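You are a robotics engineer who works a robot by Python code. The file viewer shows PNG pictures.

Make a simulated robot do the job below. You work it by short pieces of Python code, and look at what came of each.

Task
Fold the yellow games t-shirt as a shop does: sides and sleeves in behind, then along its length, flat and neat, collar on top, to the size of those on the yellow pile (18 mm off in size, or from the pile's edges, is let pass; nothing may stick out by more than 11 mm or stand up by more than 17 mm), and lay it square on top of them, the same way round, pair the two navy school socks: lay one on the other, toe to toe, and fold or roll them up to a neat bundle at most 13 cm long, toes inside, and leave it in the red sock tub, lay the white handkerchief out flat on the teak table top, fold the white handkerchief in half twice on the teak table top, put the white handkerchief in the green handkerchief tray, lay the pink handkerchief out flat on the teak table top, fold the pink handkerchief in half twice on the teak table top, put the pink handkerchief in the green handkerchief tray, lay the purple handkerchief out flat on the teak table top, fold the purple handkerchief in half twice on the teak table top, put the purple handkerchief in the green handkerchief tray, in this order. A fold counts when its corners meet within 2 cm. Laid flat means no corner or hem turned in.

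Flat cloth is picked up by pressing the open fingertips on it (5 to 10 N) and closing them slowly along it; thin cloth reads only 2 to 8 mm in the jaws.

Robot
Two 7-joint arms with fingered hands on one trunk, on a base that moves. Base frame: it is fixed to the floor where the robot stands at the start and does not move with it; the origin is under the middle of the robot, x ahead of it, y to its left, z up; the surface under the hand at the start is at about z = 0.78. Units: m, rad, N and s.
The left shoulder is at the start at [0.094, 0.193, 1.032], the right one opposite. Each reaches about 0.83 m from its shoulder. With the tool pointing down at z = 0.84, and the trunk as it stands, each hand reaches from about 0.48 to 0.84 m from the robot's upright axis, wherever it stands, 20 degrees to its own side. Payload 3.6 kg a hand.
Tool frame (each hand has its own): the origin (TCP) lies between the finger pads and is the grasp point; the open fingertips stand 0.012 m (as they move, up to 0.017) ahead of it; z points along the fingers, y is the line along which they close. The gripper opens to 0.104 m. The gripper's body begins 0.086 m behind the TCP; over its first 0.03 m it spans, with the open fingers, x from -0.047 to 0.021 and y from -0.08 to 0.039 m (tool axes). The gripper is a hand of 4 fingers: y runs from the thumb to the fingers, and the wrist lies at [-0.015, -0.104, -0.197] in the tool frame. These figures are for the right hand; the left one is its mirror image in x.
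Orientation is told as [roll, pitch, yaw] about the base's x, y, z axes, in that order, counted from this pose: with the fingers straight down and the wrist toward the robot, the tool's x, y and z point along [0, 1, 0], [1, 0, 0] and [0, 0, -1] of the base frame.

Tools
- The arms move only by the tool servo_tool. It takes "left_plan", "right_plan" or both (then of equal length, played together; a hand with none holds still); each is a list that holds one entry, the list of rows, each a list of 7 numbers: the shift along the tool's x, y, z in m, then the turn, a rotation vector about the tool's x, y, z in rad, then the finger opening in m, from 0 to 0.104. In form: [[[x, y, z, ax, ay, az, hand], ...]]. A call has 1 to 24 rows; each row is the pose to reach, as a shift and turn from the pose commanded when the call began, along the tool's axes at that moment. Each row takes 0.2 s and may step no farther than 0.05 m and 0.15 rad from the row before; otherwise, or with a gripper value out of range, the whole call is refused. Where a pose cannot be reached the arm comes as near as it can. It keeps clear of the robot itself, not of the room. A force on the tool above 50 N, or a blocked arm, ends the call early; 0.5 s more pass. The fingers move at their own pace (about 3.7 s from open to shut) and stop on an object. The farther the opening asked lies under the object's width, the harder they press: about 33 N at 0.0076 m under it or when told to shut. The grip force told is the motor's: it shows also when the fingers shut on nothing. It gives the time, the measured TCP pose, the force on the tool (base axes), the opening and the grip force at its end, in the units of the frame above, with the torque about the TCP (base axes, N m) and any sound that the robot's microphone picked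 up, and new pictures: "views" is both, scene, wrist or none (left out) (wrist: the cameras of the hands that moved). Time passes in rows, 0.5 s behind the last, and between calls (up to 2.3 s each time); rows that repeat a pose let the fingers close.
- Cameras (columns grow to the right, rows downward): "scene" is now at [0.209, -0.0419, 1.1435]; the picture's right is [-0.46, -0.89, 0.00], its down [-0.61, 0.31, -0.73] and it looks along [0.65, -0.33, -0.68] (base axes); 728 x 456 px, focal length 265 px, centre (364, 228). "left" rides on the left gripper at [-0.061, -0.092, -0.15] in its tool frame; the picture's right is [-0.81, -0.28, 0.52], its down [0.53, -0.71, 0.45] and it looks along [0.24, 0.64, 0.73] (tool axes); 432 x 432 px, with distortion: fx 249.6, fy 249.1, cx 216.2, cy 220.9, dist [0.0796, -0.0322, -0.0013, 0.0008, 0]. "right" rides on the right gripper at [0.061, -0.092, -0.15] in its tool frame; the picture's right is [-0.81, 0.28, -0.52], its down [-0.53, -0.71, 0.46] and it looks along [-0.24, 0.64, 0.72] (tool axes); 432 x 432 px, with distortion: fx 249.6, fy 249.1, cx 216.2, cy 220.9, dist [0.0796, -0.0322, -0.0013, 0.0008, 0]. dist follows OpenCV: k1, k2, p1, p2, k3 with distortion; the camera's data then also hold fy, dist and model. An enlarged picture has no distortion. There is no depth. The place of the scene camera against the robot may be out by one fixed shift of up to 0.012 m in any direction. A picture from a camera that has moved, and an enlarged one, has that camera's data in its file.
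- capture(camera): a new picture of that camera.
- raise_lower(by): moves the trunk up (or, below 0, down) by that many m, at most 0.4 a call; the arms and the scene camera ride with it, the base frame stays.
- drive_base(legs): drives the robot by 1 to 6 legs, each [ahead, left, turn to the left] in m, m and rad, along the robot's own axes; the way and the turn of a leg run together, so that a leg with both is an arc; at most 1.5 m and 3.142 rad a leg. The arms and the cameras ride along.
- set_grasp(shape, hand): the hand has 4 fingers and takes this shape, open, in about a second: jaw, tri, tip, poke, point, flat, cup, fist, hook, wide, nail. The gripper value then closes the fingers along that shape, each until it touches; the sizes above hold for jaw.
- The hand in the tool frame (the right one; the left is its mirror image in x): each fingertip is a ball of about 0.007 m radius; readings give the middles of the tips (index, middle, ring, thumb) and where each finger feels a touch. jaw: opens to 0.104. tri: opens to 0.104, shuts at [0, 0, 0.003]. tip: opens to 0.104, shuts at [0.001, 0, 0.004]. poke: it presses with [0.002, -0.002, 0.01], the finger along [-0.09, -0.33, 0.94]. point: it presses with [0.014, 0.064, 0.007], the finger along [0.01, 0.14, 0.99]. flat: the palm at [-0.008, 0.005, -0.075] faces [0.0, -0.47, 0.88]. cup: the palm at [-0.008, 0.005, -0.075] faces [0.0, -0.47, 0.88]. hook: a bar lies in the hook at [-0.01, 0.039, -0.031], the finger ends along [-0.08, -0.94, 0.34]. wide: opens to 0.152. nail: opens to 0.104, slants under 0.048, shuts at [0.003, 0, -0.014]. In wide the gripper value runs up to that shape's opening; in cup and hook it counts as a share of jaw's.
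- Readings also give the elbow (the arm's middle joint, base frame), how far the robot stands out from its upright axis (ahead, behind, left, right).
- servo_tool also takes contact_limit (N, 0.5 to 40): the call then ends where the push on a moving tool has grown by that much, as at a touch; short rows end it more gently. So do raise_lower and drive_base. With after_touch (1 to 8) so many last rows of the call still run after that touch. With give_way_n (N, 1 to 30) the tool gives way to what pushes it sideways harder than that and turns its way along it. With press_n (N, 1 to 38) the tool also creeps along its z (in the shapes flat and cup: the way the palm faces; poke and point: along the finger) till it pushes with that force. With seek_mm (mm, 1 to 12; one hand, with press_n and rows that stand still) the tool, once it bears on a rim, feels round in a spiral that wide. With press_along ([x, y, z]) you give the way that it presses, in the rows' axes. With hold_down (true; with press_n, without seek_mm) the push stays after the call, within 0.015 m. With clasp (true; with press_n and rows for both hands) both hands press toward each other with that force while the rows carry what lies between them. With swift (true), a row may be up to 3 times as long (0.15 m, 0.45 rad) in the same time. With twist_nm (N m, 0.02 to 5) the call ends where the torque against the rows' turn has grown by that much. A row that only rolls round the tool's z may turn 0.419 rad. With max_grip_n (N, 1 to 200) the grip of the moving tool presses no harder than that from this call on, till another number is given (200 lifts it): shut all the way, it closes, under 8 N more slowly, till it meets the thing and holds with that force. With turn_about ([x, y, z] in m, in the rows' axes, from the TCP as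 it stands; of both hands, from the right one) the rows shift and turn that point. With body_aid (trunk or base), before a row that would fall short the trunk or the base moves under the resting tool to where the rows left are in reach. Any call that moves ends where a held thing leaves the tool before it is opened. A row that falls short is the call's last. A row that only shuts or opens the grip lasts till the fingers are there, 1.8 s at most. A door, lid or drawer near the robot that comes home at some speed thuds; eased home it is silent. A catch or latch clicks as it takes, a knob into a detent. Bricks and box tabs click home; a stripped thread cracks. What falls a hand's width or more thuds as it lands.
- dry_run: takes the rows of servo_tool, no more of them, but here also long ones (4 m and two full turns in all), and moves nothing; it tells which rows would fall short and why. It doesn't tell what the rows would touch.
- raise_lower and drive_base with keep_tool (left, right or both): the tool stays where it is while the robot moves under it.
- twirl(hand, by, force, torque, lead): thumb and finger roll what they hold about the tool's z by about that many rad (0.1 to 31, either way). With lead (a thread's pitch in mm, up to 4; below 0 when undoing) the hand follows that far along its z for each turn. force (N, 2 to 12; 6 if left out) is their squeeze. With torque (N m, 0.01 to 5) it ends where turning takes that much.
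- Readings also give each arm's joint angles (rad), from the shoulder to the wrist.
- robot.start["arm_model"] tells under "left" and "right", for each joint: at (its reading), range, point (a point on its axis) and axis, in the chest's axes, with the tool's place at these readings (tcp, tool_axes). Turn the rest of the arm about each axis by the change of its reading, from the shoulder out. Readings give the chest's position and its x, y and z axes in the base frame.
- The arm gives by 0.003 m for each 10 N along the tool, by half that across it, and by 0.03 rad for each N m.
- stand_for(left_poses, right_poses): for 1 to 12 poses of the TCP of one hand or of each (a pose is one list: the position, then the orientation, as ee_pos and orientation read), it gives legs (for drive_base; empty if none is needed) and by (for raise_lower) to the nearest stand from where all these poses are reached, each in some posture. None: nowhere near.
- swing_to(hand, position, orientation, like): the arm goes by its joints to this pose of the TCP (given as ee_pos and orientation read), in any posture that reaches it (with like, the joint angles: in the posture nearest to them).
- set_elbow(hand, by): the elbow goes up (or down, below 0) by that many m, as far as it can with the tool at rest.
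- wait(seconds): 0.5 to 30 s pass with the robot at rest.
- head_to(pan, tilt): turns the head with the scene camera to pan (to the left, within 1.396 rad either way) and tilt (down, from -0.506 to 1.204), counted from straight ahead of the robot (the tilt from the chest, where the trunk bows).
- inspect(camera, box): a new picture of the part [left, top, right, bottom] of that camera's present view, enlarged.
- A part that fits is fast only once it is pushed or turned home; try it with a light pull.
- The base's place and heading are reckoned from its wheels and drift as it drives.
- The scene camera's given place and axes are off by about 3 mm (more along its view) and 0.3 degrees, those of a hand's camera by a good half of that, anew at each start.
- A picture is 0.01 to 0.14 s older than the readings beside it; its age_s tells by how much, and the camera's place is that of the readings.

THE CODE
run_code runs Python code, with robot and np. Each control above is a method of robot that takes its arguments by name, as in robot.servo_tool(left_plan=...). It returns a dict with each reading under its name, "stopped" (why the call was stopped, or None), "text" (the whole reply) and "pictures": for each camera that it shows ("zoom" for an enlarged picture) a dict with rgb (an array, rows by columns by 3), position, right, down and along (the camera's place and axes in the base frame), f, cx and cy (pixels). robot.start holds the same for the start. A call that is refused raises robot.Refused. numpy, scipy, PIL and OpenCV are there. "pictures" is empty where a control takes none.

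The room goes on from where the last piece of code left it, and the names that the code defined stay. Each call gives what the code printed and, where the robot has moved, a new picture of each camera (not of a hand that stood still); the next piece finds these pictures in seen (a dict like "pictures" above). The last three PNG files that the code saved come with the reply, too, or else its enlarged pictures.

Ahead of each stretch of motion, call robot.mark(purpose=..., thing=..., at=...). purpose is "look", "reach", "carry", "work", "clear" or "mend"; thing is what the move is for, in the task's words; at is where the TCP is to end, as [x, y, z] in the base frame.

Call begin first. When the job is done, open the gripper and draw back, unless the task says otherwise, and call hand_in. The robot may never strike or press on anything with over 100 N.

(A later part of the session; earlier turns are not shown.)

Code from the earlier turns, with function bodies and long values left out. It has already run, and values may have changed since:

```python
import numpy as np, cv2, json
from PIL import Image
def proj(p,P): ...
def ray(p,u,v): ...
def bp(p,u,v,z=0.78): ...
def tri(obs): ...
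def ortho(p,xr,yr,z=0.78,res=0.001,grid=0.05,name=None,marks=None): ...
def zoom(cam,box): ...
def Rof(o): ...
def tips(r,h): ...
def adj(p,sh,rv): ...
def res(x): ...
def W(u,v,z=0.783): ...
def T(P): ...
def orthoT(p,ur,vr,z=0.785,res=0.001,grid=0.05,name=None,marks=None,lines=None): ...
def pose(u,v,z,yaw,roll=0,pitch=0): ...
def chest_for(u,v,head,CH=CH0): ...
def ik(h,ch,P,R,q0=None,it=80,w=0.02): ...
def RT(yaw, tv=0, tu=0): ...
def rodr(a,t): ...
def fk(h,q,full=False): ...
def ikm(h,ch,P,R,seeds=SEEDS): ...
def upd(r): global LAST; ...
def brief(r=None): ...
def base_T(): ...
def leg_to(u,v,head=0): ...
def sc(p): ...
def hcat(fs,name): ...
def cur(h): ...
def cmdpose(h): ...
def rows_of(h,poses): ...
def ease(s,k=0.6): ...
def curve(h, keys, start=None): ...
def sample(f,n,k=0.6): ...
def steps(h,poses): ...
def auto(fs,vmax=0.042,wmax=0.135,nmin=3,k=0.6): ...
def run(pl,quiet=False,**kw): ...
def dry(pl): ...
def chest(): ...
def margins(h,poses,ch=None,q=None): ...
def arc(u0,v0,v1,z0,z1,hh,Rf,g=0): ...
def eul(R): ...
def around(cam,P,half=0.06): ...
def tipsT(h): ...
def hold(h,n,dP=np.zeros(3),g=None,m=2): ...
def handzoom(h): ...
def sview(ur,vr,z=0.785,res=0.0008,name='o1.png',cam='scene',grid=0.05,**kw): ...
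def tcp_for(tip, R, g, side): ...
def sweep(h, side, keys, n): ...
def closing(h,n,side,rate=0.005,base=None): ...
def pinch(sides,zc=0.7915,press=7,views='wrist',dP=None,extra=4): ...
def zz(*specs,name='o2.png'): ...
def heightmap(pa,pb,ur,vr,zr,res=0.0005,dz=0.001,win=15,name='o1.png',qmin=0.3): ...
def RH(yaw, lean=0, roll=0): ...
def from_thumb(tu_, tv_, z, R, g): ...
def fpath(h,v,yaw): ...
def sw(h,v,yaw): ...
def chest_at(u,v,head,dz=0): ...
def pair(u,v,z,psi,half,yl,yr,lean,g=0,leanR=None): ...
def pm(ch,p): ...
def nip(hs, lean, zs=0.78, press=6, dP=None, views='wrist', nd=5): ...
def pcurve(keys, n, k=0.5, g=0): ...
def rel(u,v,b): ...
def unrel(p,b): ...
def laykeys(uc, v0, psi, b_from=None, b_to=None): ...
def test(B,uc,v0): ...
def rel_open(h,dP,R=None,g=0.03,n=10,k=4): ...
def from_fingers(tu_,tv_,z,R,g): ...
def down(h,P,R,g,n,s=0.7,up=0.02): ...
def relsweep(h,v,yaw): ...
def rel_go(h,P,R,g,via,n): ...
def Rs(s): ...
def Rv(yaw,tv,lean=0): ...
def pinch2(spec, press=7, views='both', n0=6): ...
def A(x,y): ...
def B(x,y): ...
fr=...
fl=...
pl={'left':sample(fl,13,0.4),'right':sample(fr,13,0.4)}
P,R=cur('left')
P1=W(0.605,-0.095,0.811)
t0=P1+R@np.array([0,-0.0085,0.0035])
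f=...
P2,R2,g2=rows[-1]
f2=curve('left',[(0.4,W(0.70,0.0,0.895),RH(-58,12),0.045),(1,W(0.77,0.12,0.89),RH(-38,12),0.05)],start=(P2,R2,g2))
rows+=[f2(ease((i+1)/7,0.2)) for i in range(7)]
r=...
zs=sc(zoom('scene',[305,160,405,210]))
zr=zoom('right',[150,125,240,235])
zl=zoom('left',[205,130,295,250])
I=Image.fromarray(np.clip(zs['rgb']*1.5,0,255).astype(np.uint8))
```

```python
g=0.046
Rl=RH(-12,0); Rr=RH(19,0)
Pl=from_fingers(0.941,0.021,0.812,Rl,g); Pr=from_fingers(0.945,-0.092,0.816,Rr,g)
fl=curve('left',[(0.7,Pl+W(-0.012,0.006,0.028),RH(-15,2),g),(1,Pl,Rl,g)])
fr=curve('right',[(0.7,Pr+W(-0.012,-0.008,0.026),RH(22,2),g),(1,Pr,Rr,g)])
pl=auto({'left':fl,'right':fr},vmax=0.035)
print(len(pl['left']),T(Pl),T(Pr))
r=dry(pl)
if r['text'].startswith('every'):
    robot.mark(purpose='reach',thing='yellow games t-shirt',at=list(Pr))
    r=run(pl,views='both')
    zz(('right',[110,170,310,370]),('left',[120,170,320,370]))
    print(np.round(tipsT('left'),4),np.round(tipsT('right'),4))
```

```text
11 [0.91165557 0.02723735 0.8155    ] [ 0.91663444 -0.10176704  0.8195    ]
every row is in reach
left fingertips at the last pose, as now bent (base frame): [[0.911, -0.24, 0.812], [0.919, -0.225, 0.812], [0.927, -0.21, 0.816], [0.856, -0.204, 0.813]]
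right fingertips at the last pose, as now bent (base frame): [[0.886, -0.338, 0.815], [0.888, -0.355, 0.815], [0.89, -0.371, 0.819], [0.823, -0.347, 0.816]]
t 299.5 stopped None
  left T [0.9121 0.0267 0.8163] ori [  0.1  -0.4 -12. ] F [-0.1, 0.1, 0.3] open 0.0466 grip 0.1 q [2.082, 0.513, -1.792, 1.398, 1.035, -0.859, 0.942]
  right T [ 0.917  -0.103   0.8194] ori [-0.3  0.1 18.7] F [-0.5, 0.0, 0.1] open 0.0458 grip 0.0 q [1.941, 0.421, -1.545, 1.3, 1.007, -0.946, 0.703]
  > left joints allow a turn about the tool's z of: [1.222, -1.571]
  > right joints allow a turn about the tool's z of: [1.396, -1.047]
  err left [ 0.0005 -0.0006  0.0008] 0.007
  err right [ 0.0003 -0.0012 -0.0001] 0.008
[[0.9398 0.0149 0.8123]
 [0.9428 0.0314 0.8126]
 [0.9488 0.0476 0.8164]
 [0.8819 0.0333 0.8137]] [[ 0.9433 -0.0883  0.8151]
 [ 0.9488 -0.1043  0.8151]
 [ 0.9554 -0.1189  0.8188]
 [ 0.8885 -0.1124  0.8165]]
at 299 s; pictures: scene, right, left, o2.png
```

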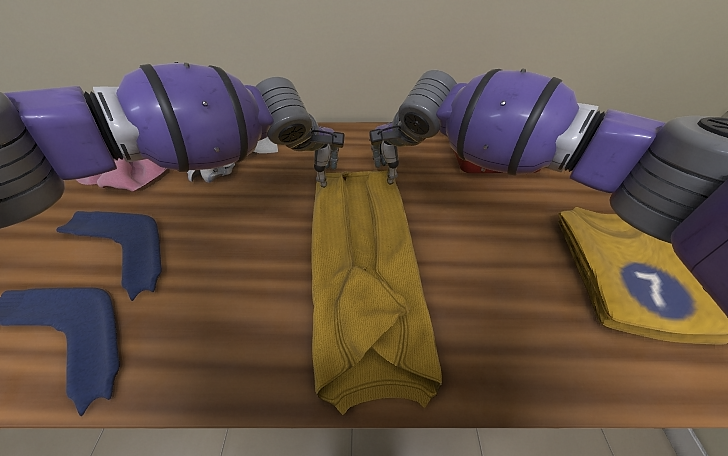

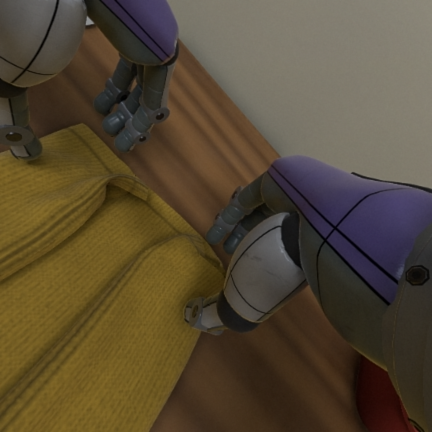

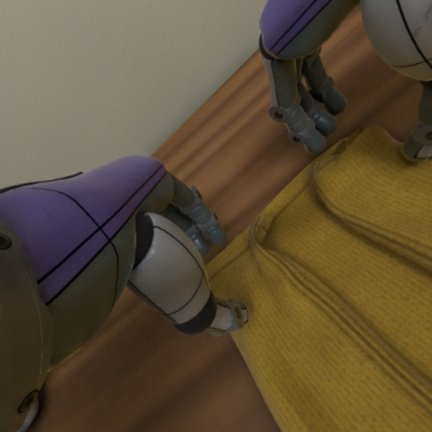

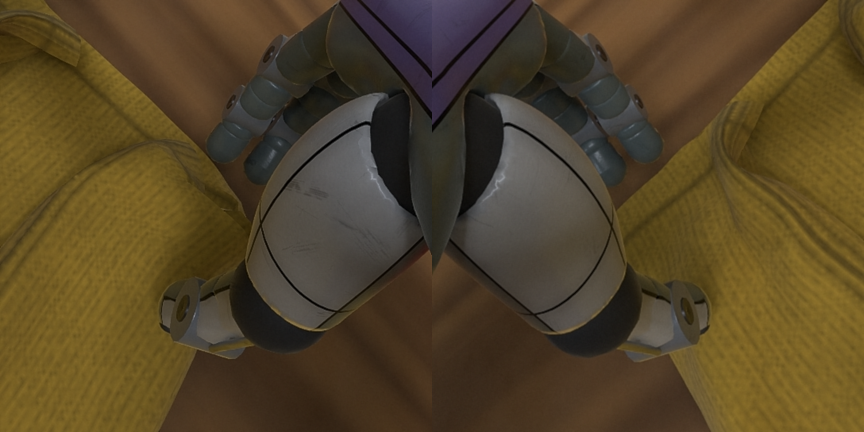

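```python
mk=[t[:2] for t in tipsT('left')+tipsT('right')]
orthoT(seen['left'],(0.85,1.0),(-0.17,0.09),z=0.785,res=0.0004,grid=0.02,name='t0.png',marks=mk)
orthoT(seen['right'],(0.85,1.0),(-0.17,0.09),z=0.785,res=0.0004,grid=0.02,name='t1.png',marks=mk)
hcat(['t0.png','t1.png'],'o1.png')
```

```text
at 299 s; pictures: o1.png
```

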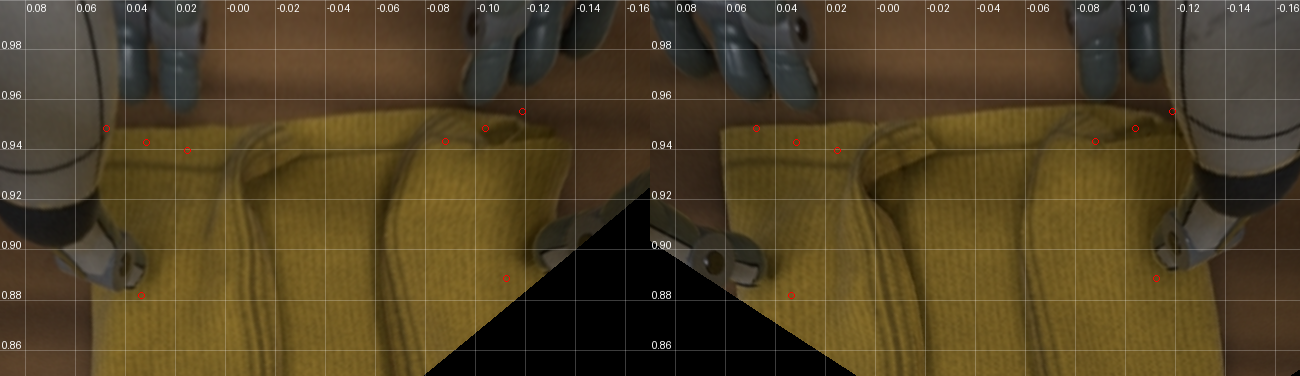

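```python
robot.mark(purpose='reach',thing='yellow games t-shirt',at=list(W(0.89,-0.11,0.792)))
r=pinch2({'left':(-1,W(-0.003,0.001,0),0.791),'right':(-1,W(-0.004,0,0),0.791)},press=7,views='both')
zz(('right',[110,170,310,370]),('left',[120,170,320,370]))
z=sview((0.44,1.0),(-0.28,0.18),res=0.0007,name='o1.png')
```

```text
t 303.8 stopped None
  left T [0.8826 0.0314 0.7949] ori [ -0.2  -1.  -12.2] F [1.1, -3.1, 8.0] open 0.0029 grip 33.2 q [2.026, 0.585, -1.782, 1.539, 0.899, -0.874, 1.054]
  right T [ 0.8879 -0.1099  0.7944] ori [ 0.1 -0.6 18.9] F [1.4, 2.2, 8.1] open 0.006 grip 32.7 q [1.869, 0.501, -1.539, 1.449, 0.895, -0.941, 0.801]
  > left joints allow a turn about the tool's z of: [1.571, -1.92]
  > right joints allow a turn about the tool's z of: [1.745, -1.222]
  err left [ 0.0011 -0.0022  0.0039] 0.012
  err right [0.0013 0.0021 0.0034] 0.014
at 304 s; pictures: scene, right, left, o2.png, o1.png
```

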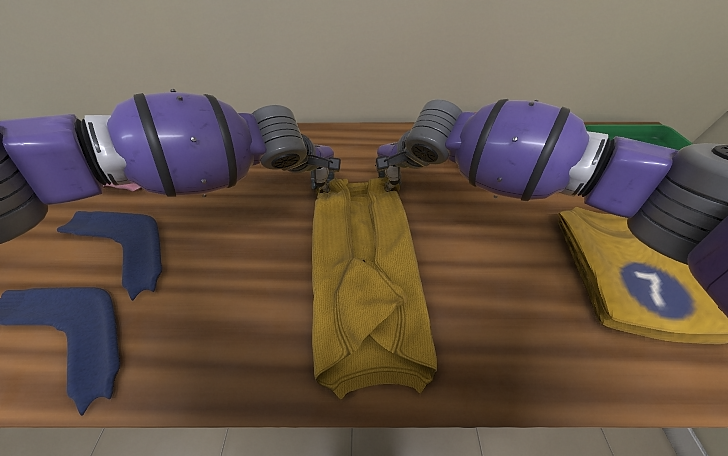

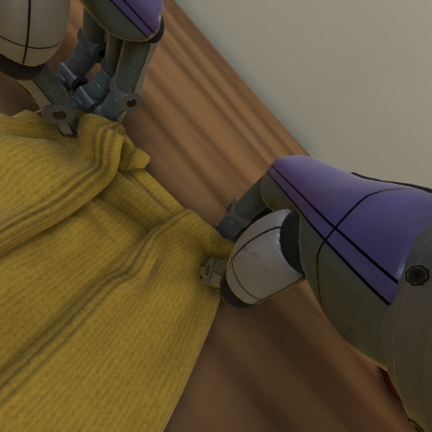

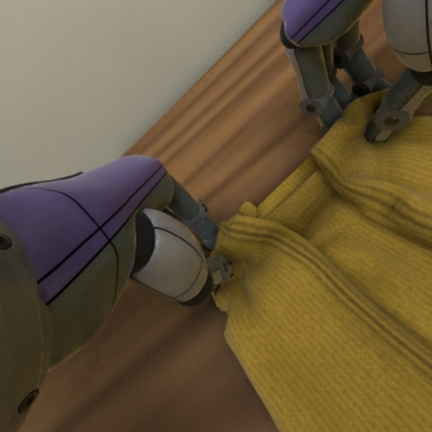

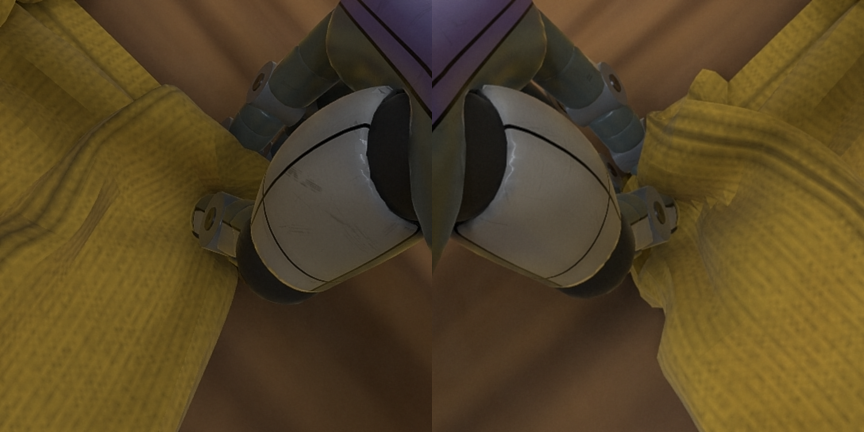

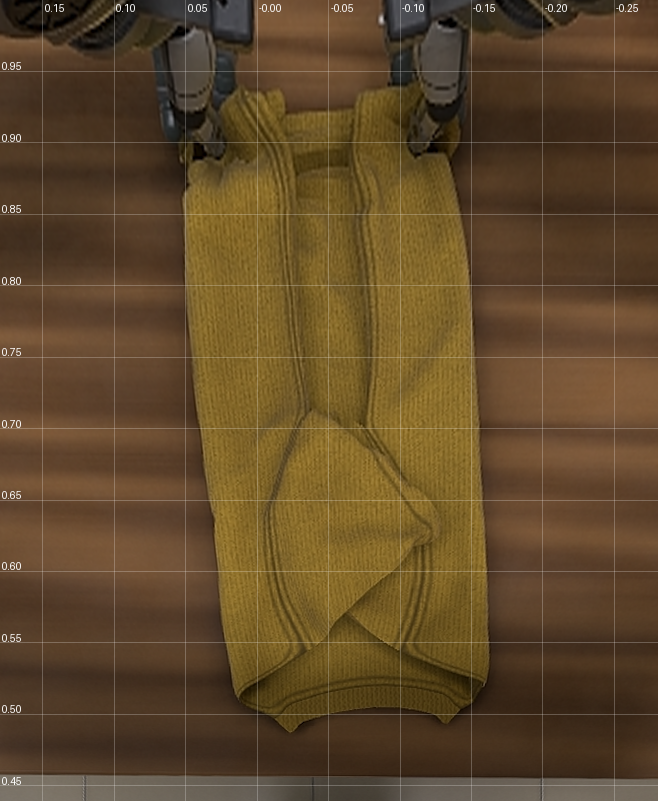

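```python
print(base_T())
k1=pair(0.878,-0.039,0.83,2.3,0.0715,-14.3,16.5,0); k2=pair(0.85,-0.041,0.878,3,0.072,-15,16,0)
pl=pcurve([(0.45,k1),(1,k2)],6,0.4)
robot.mark(purpose='work',thing='yellow games t-shirt',at=list(W(0.60,-0.135,0.812)))
r=run(pl,views='both')
zz(('right',[0,100,330,430]),('left',[100,100,430,430]))
```

```text
(np.float64(0.2503572755788832), np.float64(-0.0547923768851026), np.float64(-0.09904358658455796))
t 305.5 stopped None
  left T [0.8457 0.0325 0.8767] ori [  0.2   0.8 -12.2] F [-0.1, -0.5, -0.2] open 0.0016 grip 32.8 q [2.183, 0.675, -1.731, 1.763, 1.038, -1.07, 1.051]
  right T [ 0.8533 -0.1136  0.876 ] ori [-0.1  0.6 18.8] F [0.0, 0.3, 0.1] open 0.0042 grip 32.8 q [2.002, 0.592, -1.487, 1.682, 0.998, -1.141, 0.85]
  > left joints allow a turn about the tool's z of: [2.094, -2.269]
  > right joints allow a turn about the tool's z of: [2.269, -1.745]
  err left [-0.0005  0.0016 -0.0013] 0.015
  err right [-0.0005 -0.0007 -0.002 ] 0.011
at 306 s; pictures: scene, right, left, o2.png
```

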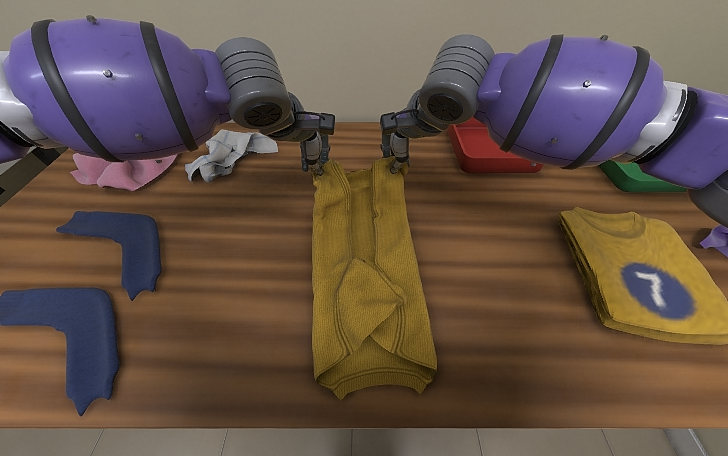

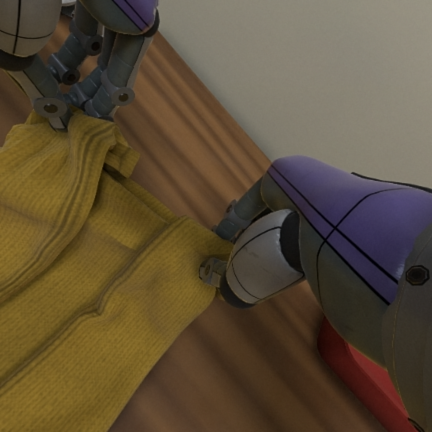

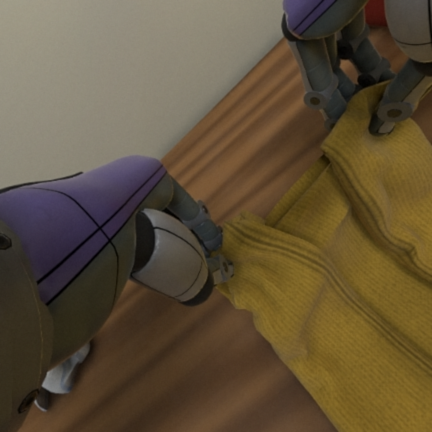

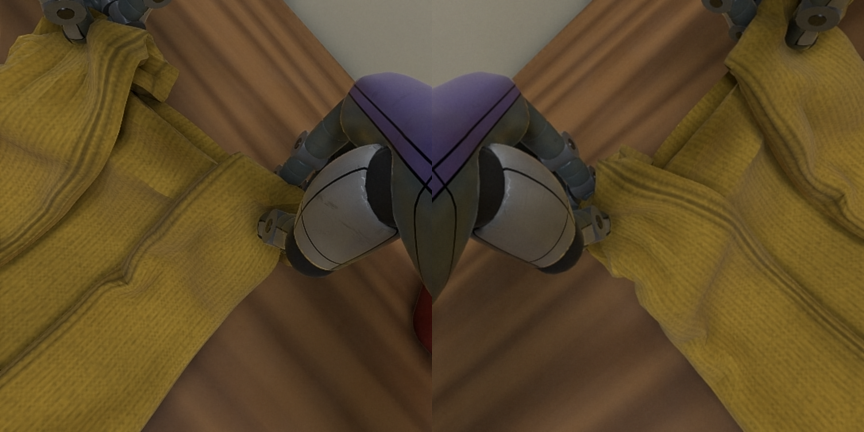

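```python
r=upd(robot.drive_base(legs=[leg_to(0.045,-0.071,0)])); brief(r); print(base_T())
z=sview((0.44,0.9),(-0.28,0.18),res=0.0007,name='o1.png')
zz(('right',[0,100,330,430]),('left',[100,100,430,430]))
```

```text
t 307.7 stopped None
  left T [0.6462 0.0173 0.876 ] ori [  0.2   0.9 -12.1] F [-0.1, -0.8, 0.0] open 0.0016 grip 32.9 q [2.182, 0.672, -1.731, 1.759, 1.038, -1.068, 1.049]
  right T [ 0.6535 -0.1278  0.8756] ori [-0.1  0.7 19. ] F [-0.2, 0.1, 0.0] open 0.0042 grip 33.0 q [2.0, 0.59, -1.487, 1.679, 0.998, -1.141, 0.848]
(np.float64(0.046311870302186434), np.float64(-0.0717903939891227), np.float64(-0.09904358658455796))
at 308 s; pictures: scene, right, left, o1.png, o2.png
```

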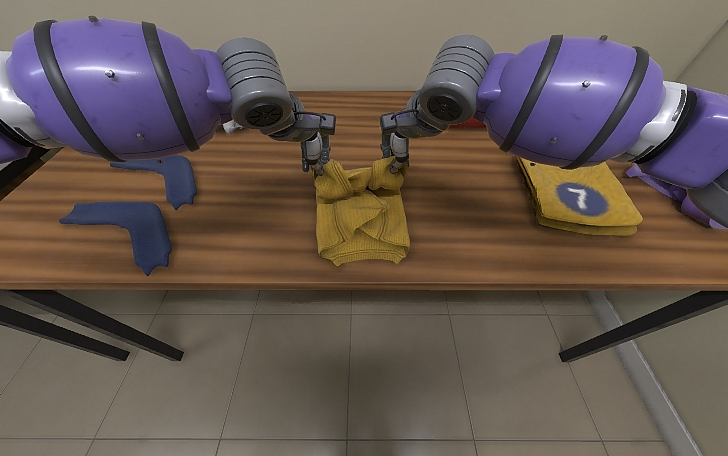

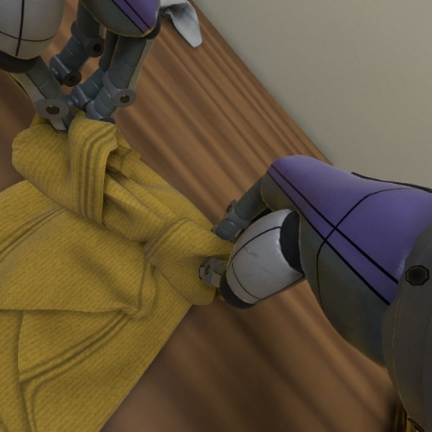

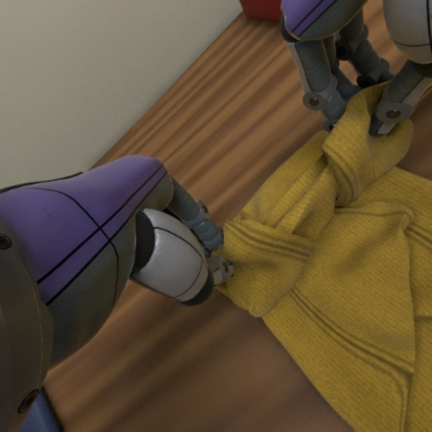

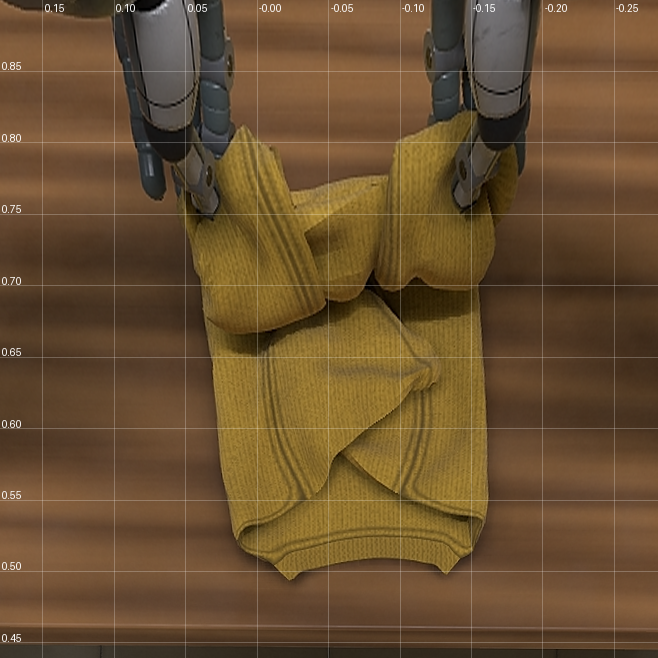

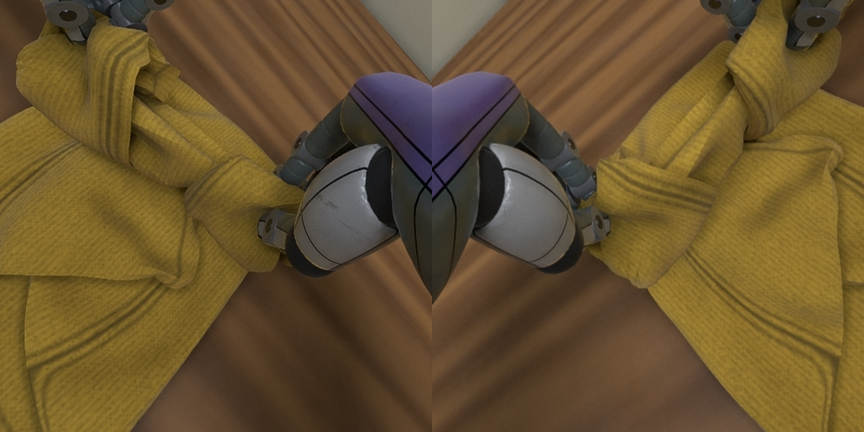

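```python
pL=robot.capture(camera='left')['pictures']['left']; pR=robot.capture(camera='right')['pictures']['right']
orthoT(pL,(0.5,0.85),(-0.2,0.08),z=0.79,res=0.0006,grid=0.02,name='t0.png')
orthoT(pR,(0.5,0.85),(-0.2,0.08),z=0.79,res=0.0006,grid=0.02,name='t1.png')
hcat(['t0.png','t1.png'],'o1.png')
for lean in (25,35,45):
    k=pair(0.59,-0.064,0.825,5.5,0.072,-16,16,lean)
    pl=pcurve([(1,k)],8)
    print(lean,[margins(h,pl[h]) for h in pl]); dry(pl)
```

```text
25 [[0.7, 0.63, 0.55, 0.47, 0.41, 0.36, 0.33, 0.31], [0.78, 0.71, 0.63, 0.56, 0.49, 0.44, 0.41, 0.4]]
every row is in reach
left fingertips at the last pose, as now bent (base frame): [[0.573, -0.161, 0.826], [0.573, -0.143, 0.825], [0.579, -0.126, 0.826], [0.562, -0.152, 0.826]]
right fingertips at the last pose, as now bent (base frame): [[0.551, -0.284, 0.826], [0.55, -0.302, 0.826], [0.544, -0.319, 0.826], [0.536, -0.289, 0.824]]
35 [[0.69, 0.6, 0.51, 0.43, 0.37, 0.33, 0.31, 0.31], [0.77, 0.68, 0.59, 0.51, 0.45, 0.41, 0.39, 0.39]]
every row is in reach
left fingertips at the last pose, as now bent (base frame): [[0.573, -0.161, 0.828], [0.572, -0.143, 0.826], [0.578, -0.126, 0.826], [0.562, -0.152, 0.826]]
right fingertips at the last pose, as now bent (base frame): [[0.551, -0.284, 0.828], [0.55, -0.302, 0.828], [0.544, -0.319, 0.827], [0.536, -0.289, 0.824]]
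45 [[0.68, 0.58, 0.48, 0.4, 0.34, 0.33, 0.33, 0.35], [0.76, 0.66, 0.56, 0.48, 0.42, 0.41, 0.41, 0.42]]
every row is in reach
left fingertips at the last pose, as now bent (base frame): [[0.572, -0.16, 0.831], [0.572, -0.143, 0.827], [0.578, -0.125, 0.827], [0.561, -0.152, 0.826]]
right fingertips at the last pose, as now bent (base frame): [[0.55, -0.284, 0.831], [0.549, -0.302, 0.829], [0.543, -0.319, 0.827], [0.537, -0.289, 0.824]]
at 308 s; pictures: scene, o1.png
```

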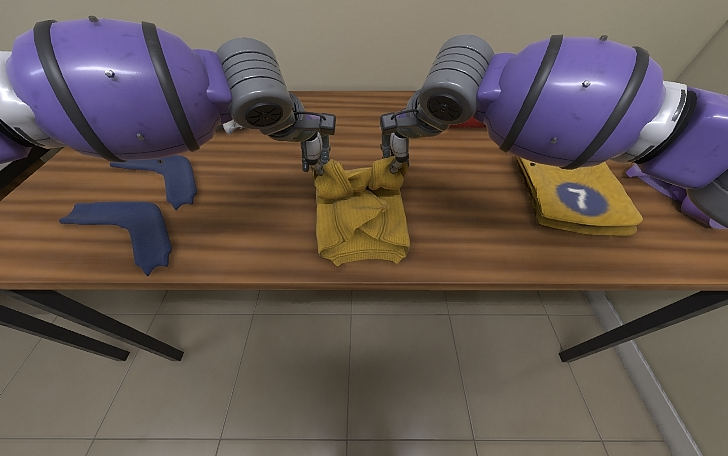

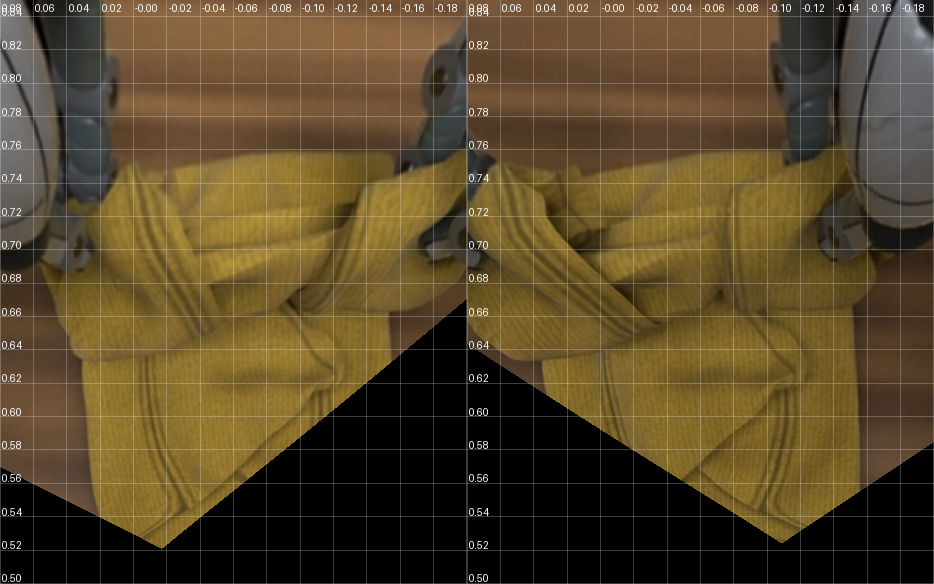

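```python
k1=pair(0.615,-0.060,0.862,4.5,0.072,-16,16,16); k2=pair(0.578,-0.066,0.832,5.5,0.072,-16,16,35)
pl=pcurve([(0.5,k1),(1,k2)],8,0.4)
r=run(pl,views='both')
def hv(ur=(0.45,0.80),vr=(-0.2,0.08),z=0.79,res=0.0006,name='o1.png',marks=None):
    pL=robot.capture(camera='left')['pictures']['left']; pR=robot.capture(camera='right')['pictures']['right']
    orthoT(pL,ur,vr,z=z,res=res,grid=0.02,name='t0.png',marks=marks)
    orthoT(pR,ur,vr,z=z,res=res,grid=0.02,name='t1.png',marks=marks)
    sview(ur,vr,z=z,res=res,grid=0.02,name='t2.png',marks=marks)
    hcat(['t0.png','t2.png','t1.png'],name)
hv()
z=zoom('scene',[290,170,440,275]); Image.fromarray(z['rgb']).save('o3.png')
```

```text
t 309.9 stopped None
  left T [0.5702 0.0055 0.8318] ori [ -0.3 -34.9 -10.4] F [0.1, -0.3, 0.1] open 0.0 grip 32.6 q [1.763, 0.834, -1.833, 2.257, -0.284, -1.283, 1.735]
  right T [ 0.5845 -0.1378  0.8317] ori [  0.3 -34.9  21.5] F [-0.4, -0.3, 0.1] open 0.0023 grip 32.8 q [1.496, 0.899, -1.473, 2.18, -0.237, -0.909, 1.461]
  > left joints allow a turn about the tool's z of: [5.76, -1.047]
  > right joints allow a turn about the tool's z of: [2.094, -5.411]
  err left [-0.0009 -0.0001 -0.0002] 0.005
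  err right [-0.0004 -0.0001 -0.0003] 0.005
at 310 s; pictures: scene, right, left, o1.png, o3.png
```

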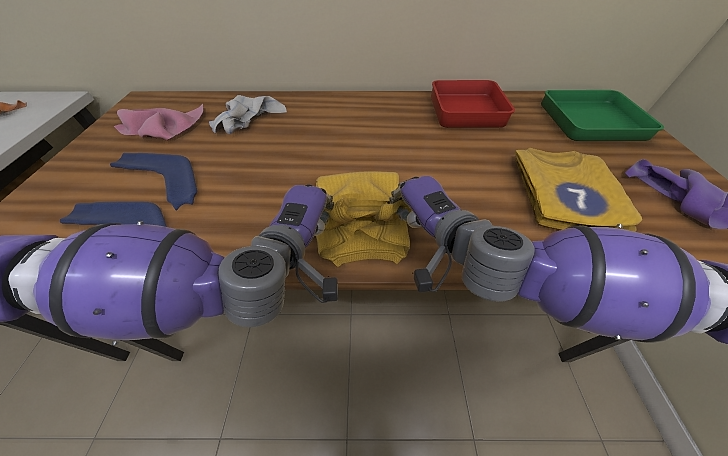

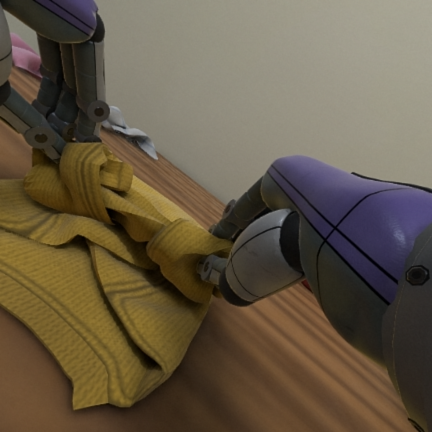

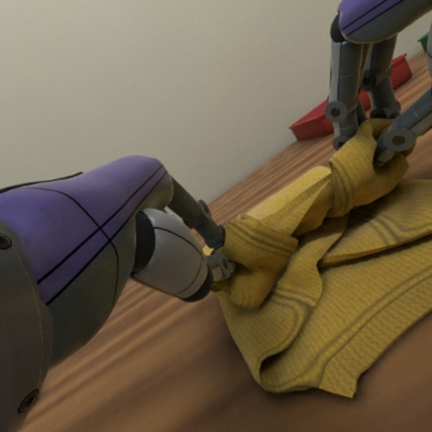

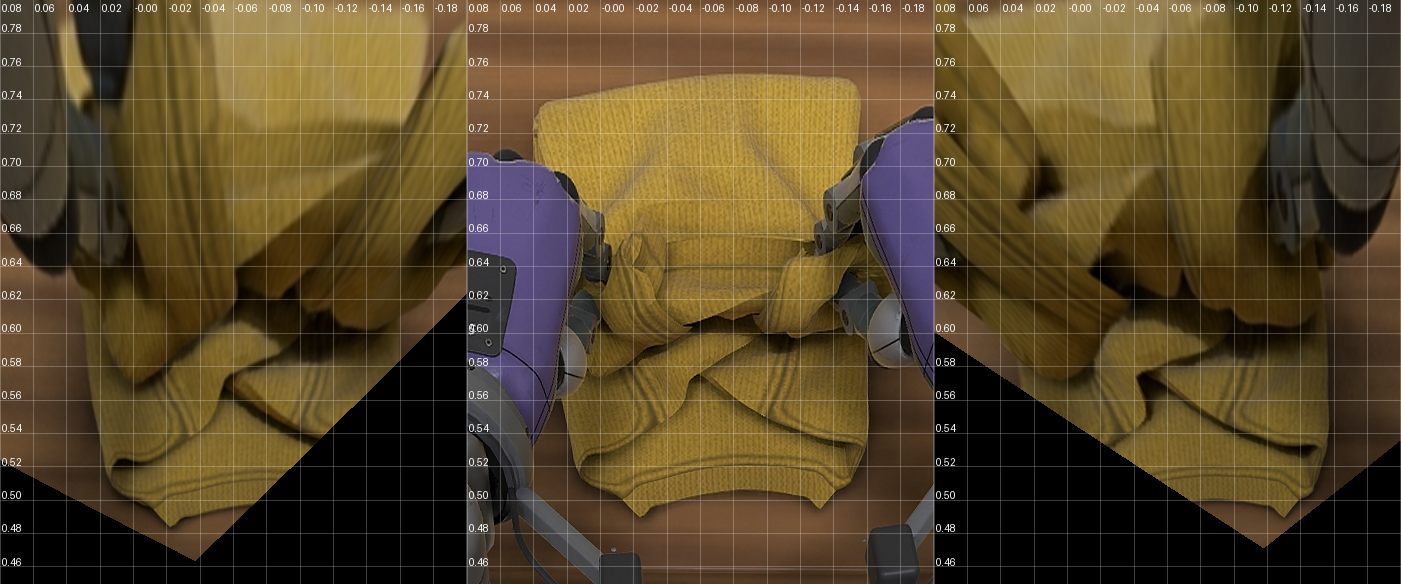

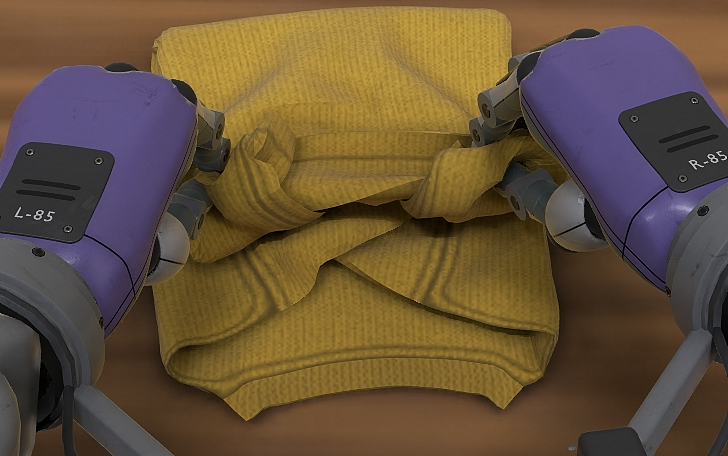

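```python
r=upd(robot.drive_base(legs=[[-0.025,-0.002,0]])); brief(r); print(base_T())
hv()
z=zoom('scene',[290,160,440,265]); Image.fromarray(z['rgb']).save('o3.png')
zz(('right',[0,100,260,360]),('left',[172,100,432,360]))
```

```text
t 311.4 stopped None
  left T [0.5467 0.0044 0.8319] ori [ -0.2 -34.9 -10.4] F [0.0, -0.3, 0.2] open 0.0 grip 32.7 q [1.763, 0.836, -1.833, 2.257, -0.281, -1.281, 1.733]
  right T [ 0.5608 -0.1392  0.8319] ori [  0.2 -35.1  21.6] F [-0.2, 0.1, 0.1] open 0.0023 grip 32.9 q [1.492, 0.901, -1.471, 2.18, -0.244, -0.909, 1.463]
(np.float64(0.022373008778213202), np.float64(-0.07120651991362867), np.float64(-0.27093092512380507))
at 312 s; pictures: scene, right, left, o1.png, o3.png, o2.png
```

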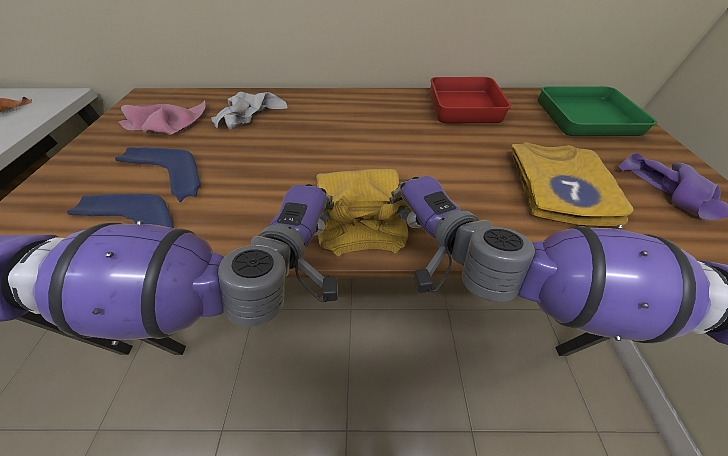

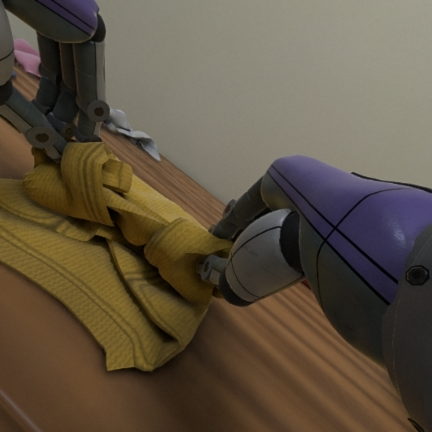

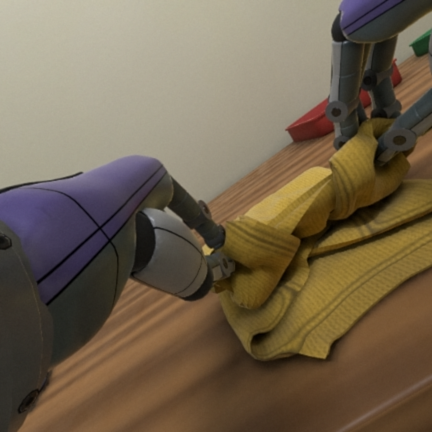

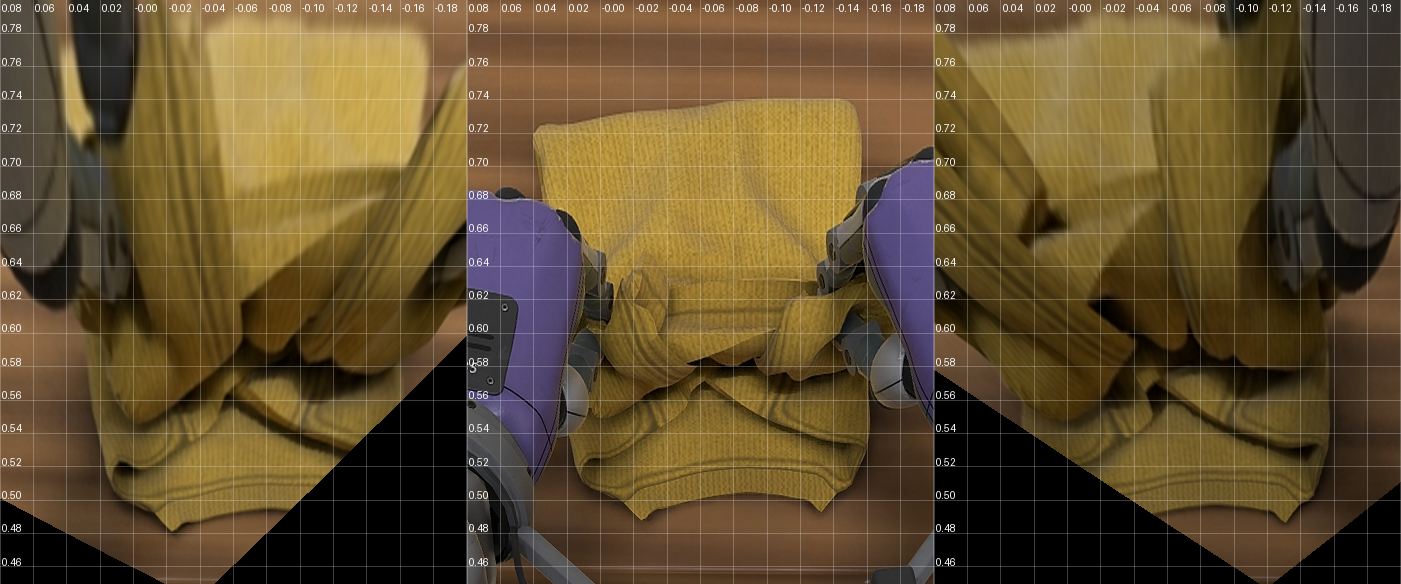

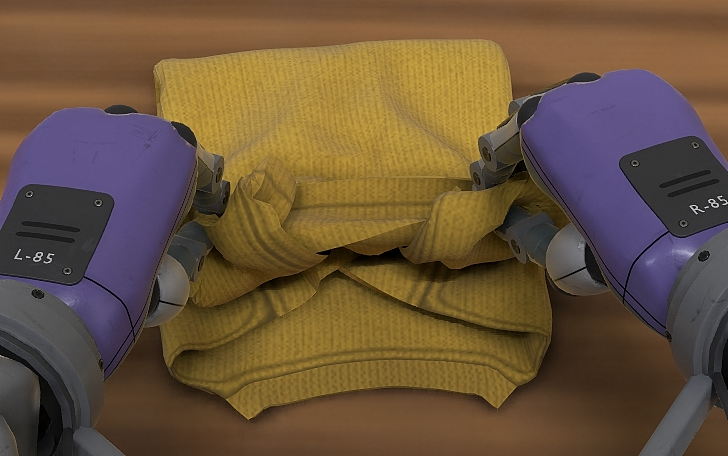

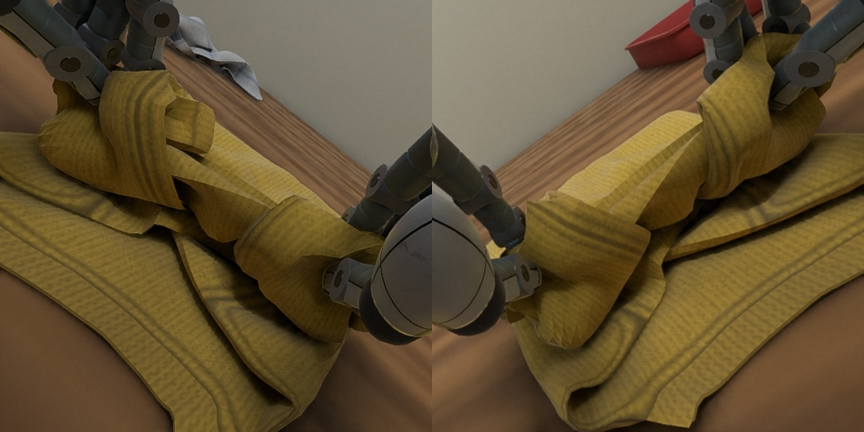

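```python
pl={}
for h,yaw,(uf,vf) in (('left',-10,(0.612,0.000)),('right',20,(0.622,-0.125))):
    P,R=cur(h); t0=P+R@np.array([0,0.0085,0.0035])
    d=W(0.014,0.001,-0.004)
    rows=[(P+d*s,R,0.0) for s in (0.4,0.8,1.0)]
    f=curve(h,[(0.35,t0+d+W(0.012,0,0.004),RH(yaw,24),0.03),(1,W(uf,vf,0.836),RH(yaw,0),0.066)],start=(t0+d,R,0.003))
    for i in range(11):
        p,R_,g_=f((i+1)/11); rows.append((tcp_for(p,R_,g_,1),R_,max(g_,0.013)))
    pl[h]=rows; print(h,steps(h,rows),np.round([T(p+R_@np.array([0,-(g_+0.014)/2,0.0035])) for p,R_,g_ in rows[3::2]],3))
r=dry(pl)
if r['text'].startswith('every'):
    robot.mark(purpose='work',thing='yellow games t-shirt',at=list(pl['right'][-1][0]))
    r=run(pl,views='both')
    hv()
    z=zoom('scene',[290,160,440,265]); Image.fromarray(z['rgb']).save('o3.png')
    zz(('right',[0,100,290,390]),('left',[142,100,432,390]))
```

```text
left (np.float64(0.0058378078077306215), np.float64(0.05858447838862089)) [[0.551 0.008 0.818]
 [0.545 0.01  0.816]
 [0.54  0.012 0.817]
 [0.536 0.013 0.821]
 [0.534 0.014 0.828]
 [0.533 0.014 0.836]]
right (np.float64(0.005837807807730611), np.float64(0.05858447838862096)) [[ 0.566 -0.143  0.818]
 [ 0.56  -0.147  0.816]
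 [ 0.555 -0.15   0.817]
 [ 0.551 -0.152  0.821]
 [ 0.549 -0.153  0.828]
 [ 0.547 -0.152  0.836]]
every row is in reach
left fingertips at the last pose, as now bent (base frame): [[0.564, -0.16, 0.834], [0.557, -0.136, 0.839], [0.565, -0.122, 0.84], [0.554, -0.151, 0.84]]
right fingertips at the last pose, as now bent (base frame): [[0.539, -0.283, 0.834], [0.534, -0.3, 0.836], [0.529, -0.318, 0.84], [0.524, -0.287, 0.841]]
t 314.8 stopped None
  left T [0.5722 0.0067 0.8396] ori [  0.    0.  -10.1] F [-0.2, -0.1, 0.2] open 0.0641 grip 0.1 q [2.096, 0.714, -1.751, 1.962, 0.836, -1.14, 1.283]
  right T [ 0.584  -0.139   0.8401] ori [-0.1 -0.1 19.9] F [-0.2, -0.3, 0.0] open 0.065 grip 0.0 q [1.922, 0.693, -1.525, 1.881, 0.866, -1.126, 0.967]
  > left joints allow a turn about the tool's z of: [3.491, -2.269]
  > right joints allow a turn about the tool's z of: [2.618, -2.618]
  err left [-0.0004 -0.0002  0.0001] 0.001
  err right [-0.0004 -0.0003  0.0006] 0.003
at 315 s; pictures: scene, right, left, o1.png, o3.png, o2.png
```

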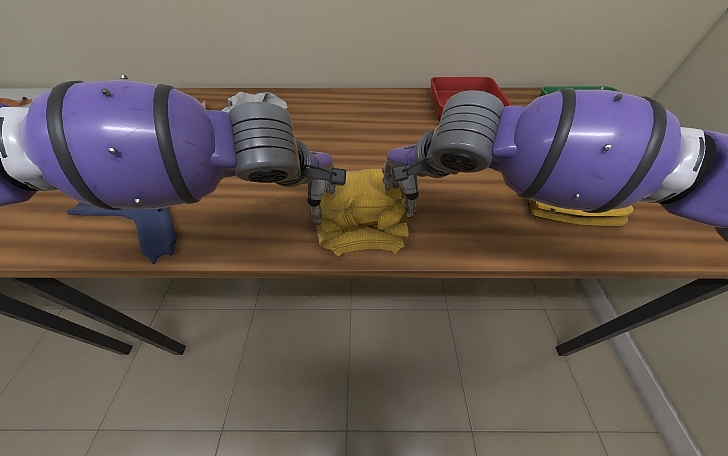

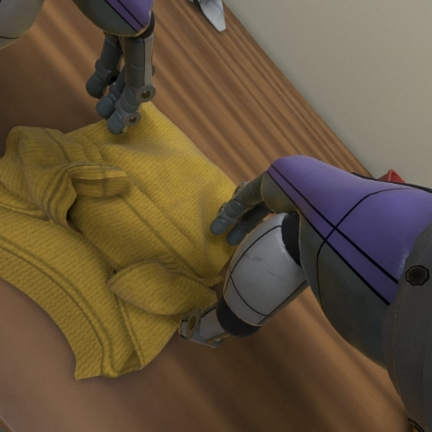

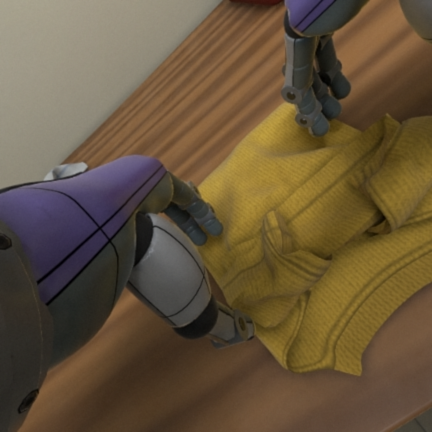

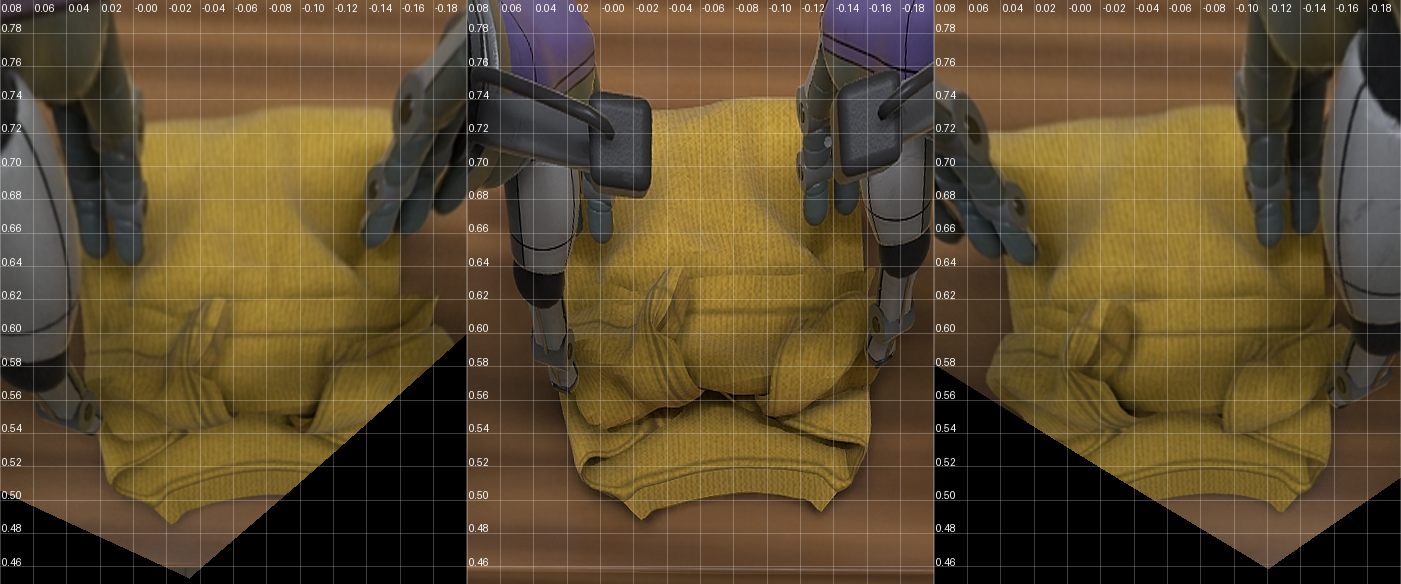

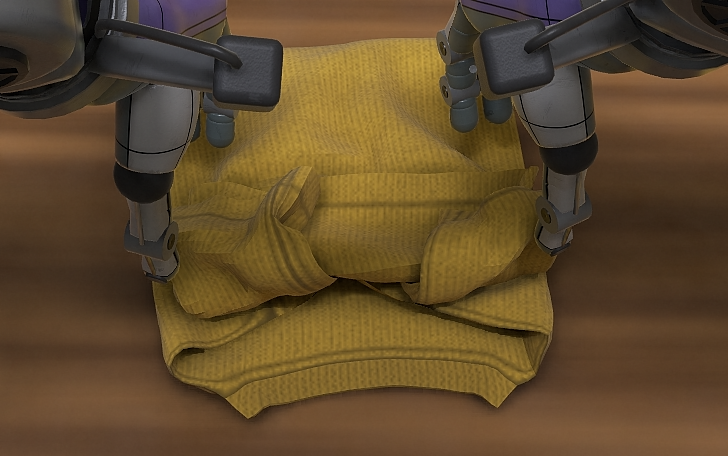

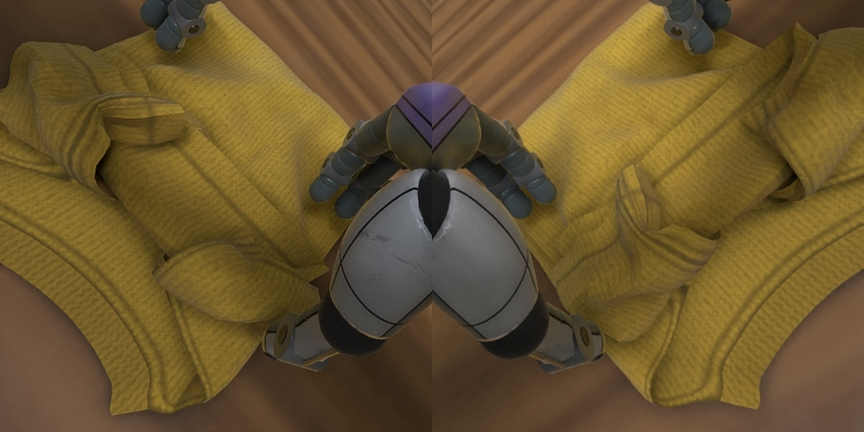

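```python
zr=zoom('right',[90,215,240,365]); zl=zoom('left',[200,195,350,345]); zs=sc(zoom('scene',[312,185,417,245]))
zr2=zoom('right',[0,115,140,255]); zl2=zoom('left',[310,100,432,222])
def big(p,k=2,gain=1.7): 
    I=Image.fromarray(np.clip(p['rgb']*gain,0,255).astype(np.uint8)); return I.resize((int(I.width*k),int(I.height*k)),Image.BICUBIC)
big(zs).save('a.png'); big(zr,1.5).save('t0.png'); big(zl2,1.5).save('t1.png'); hcat(['t0.png','t1.png'],'b.png')
big(zl,1.5).save('t0.png'); big(zr2,1.5).save('t1.png'); hcat(['t0.png','t1.png'],'c.png')
```

```text
at 315 s; pictures: a.png, b.png, c.png
```

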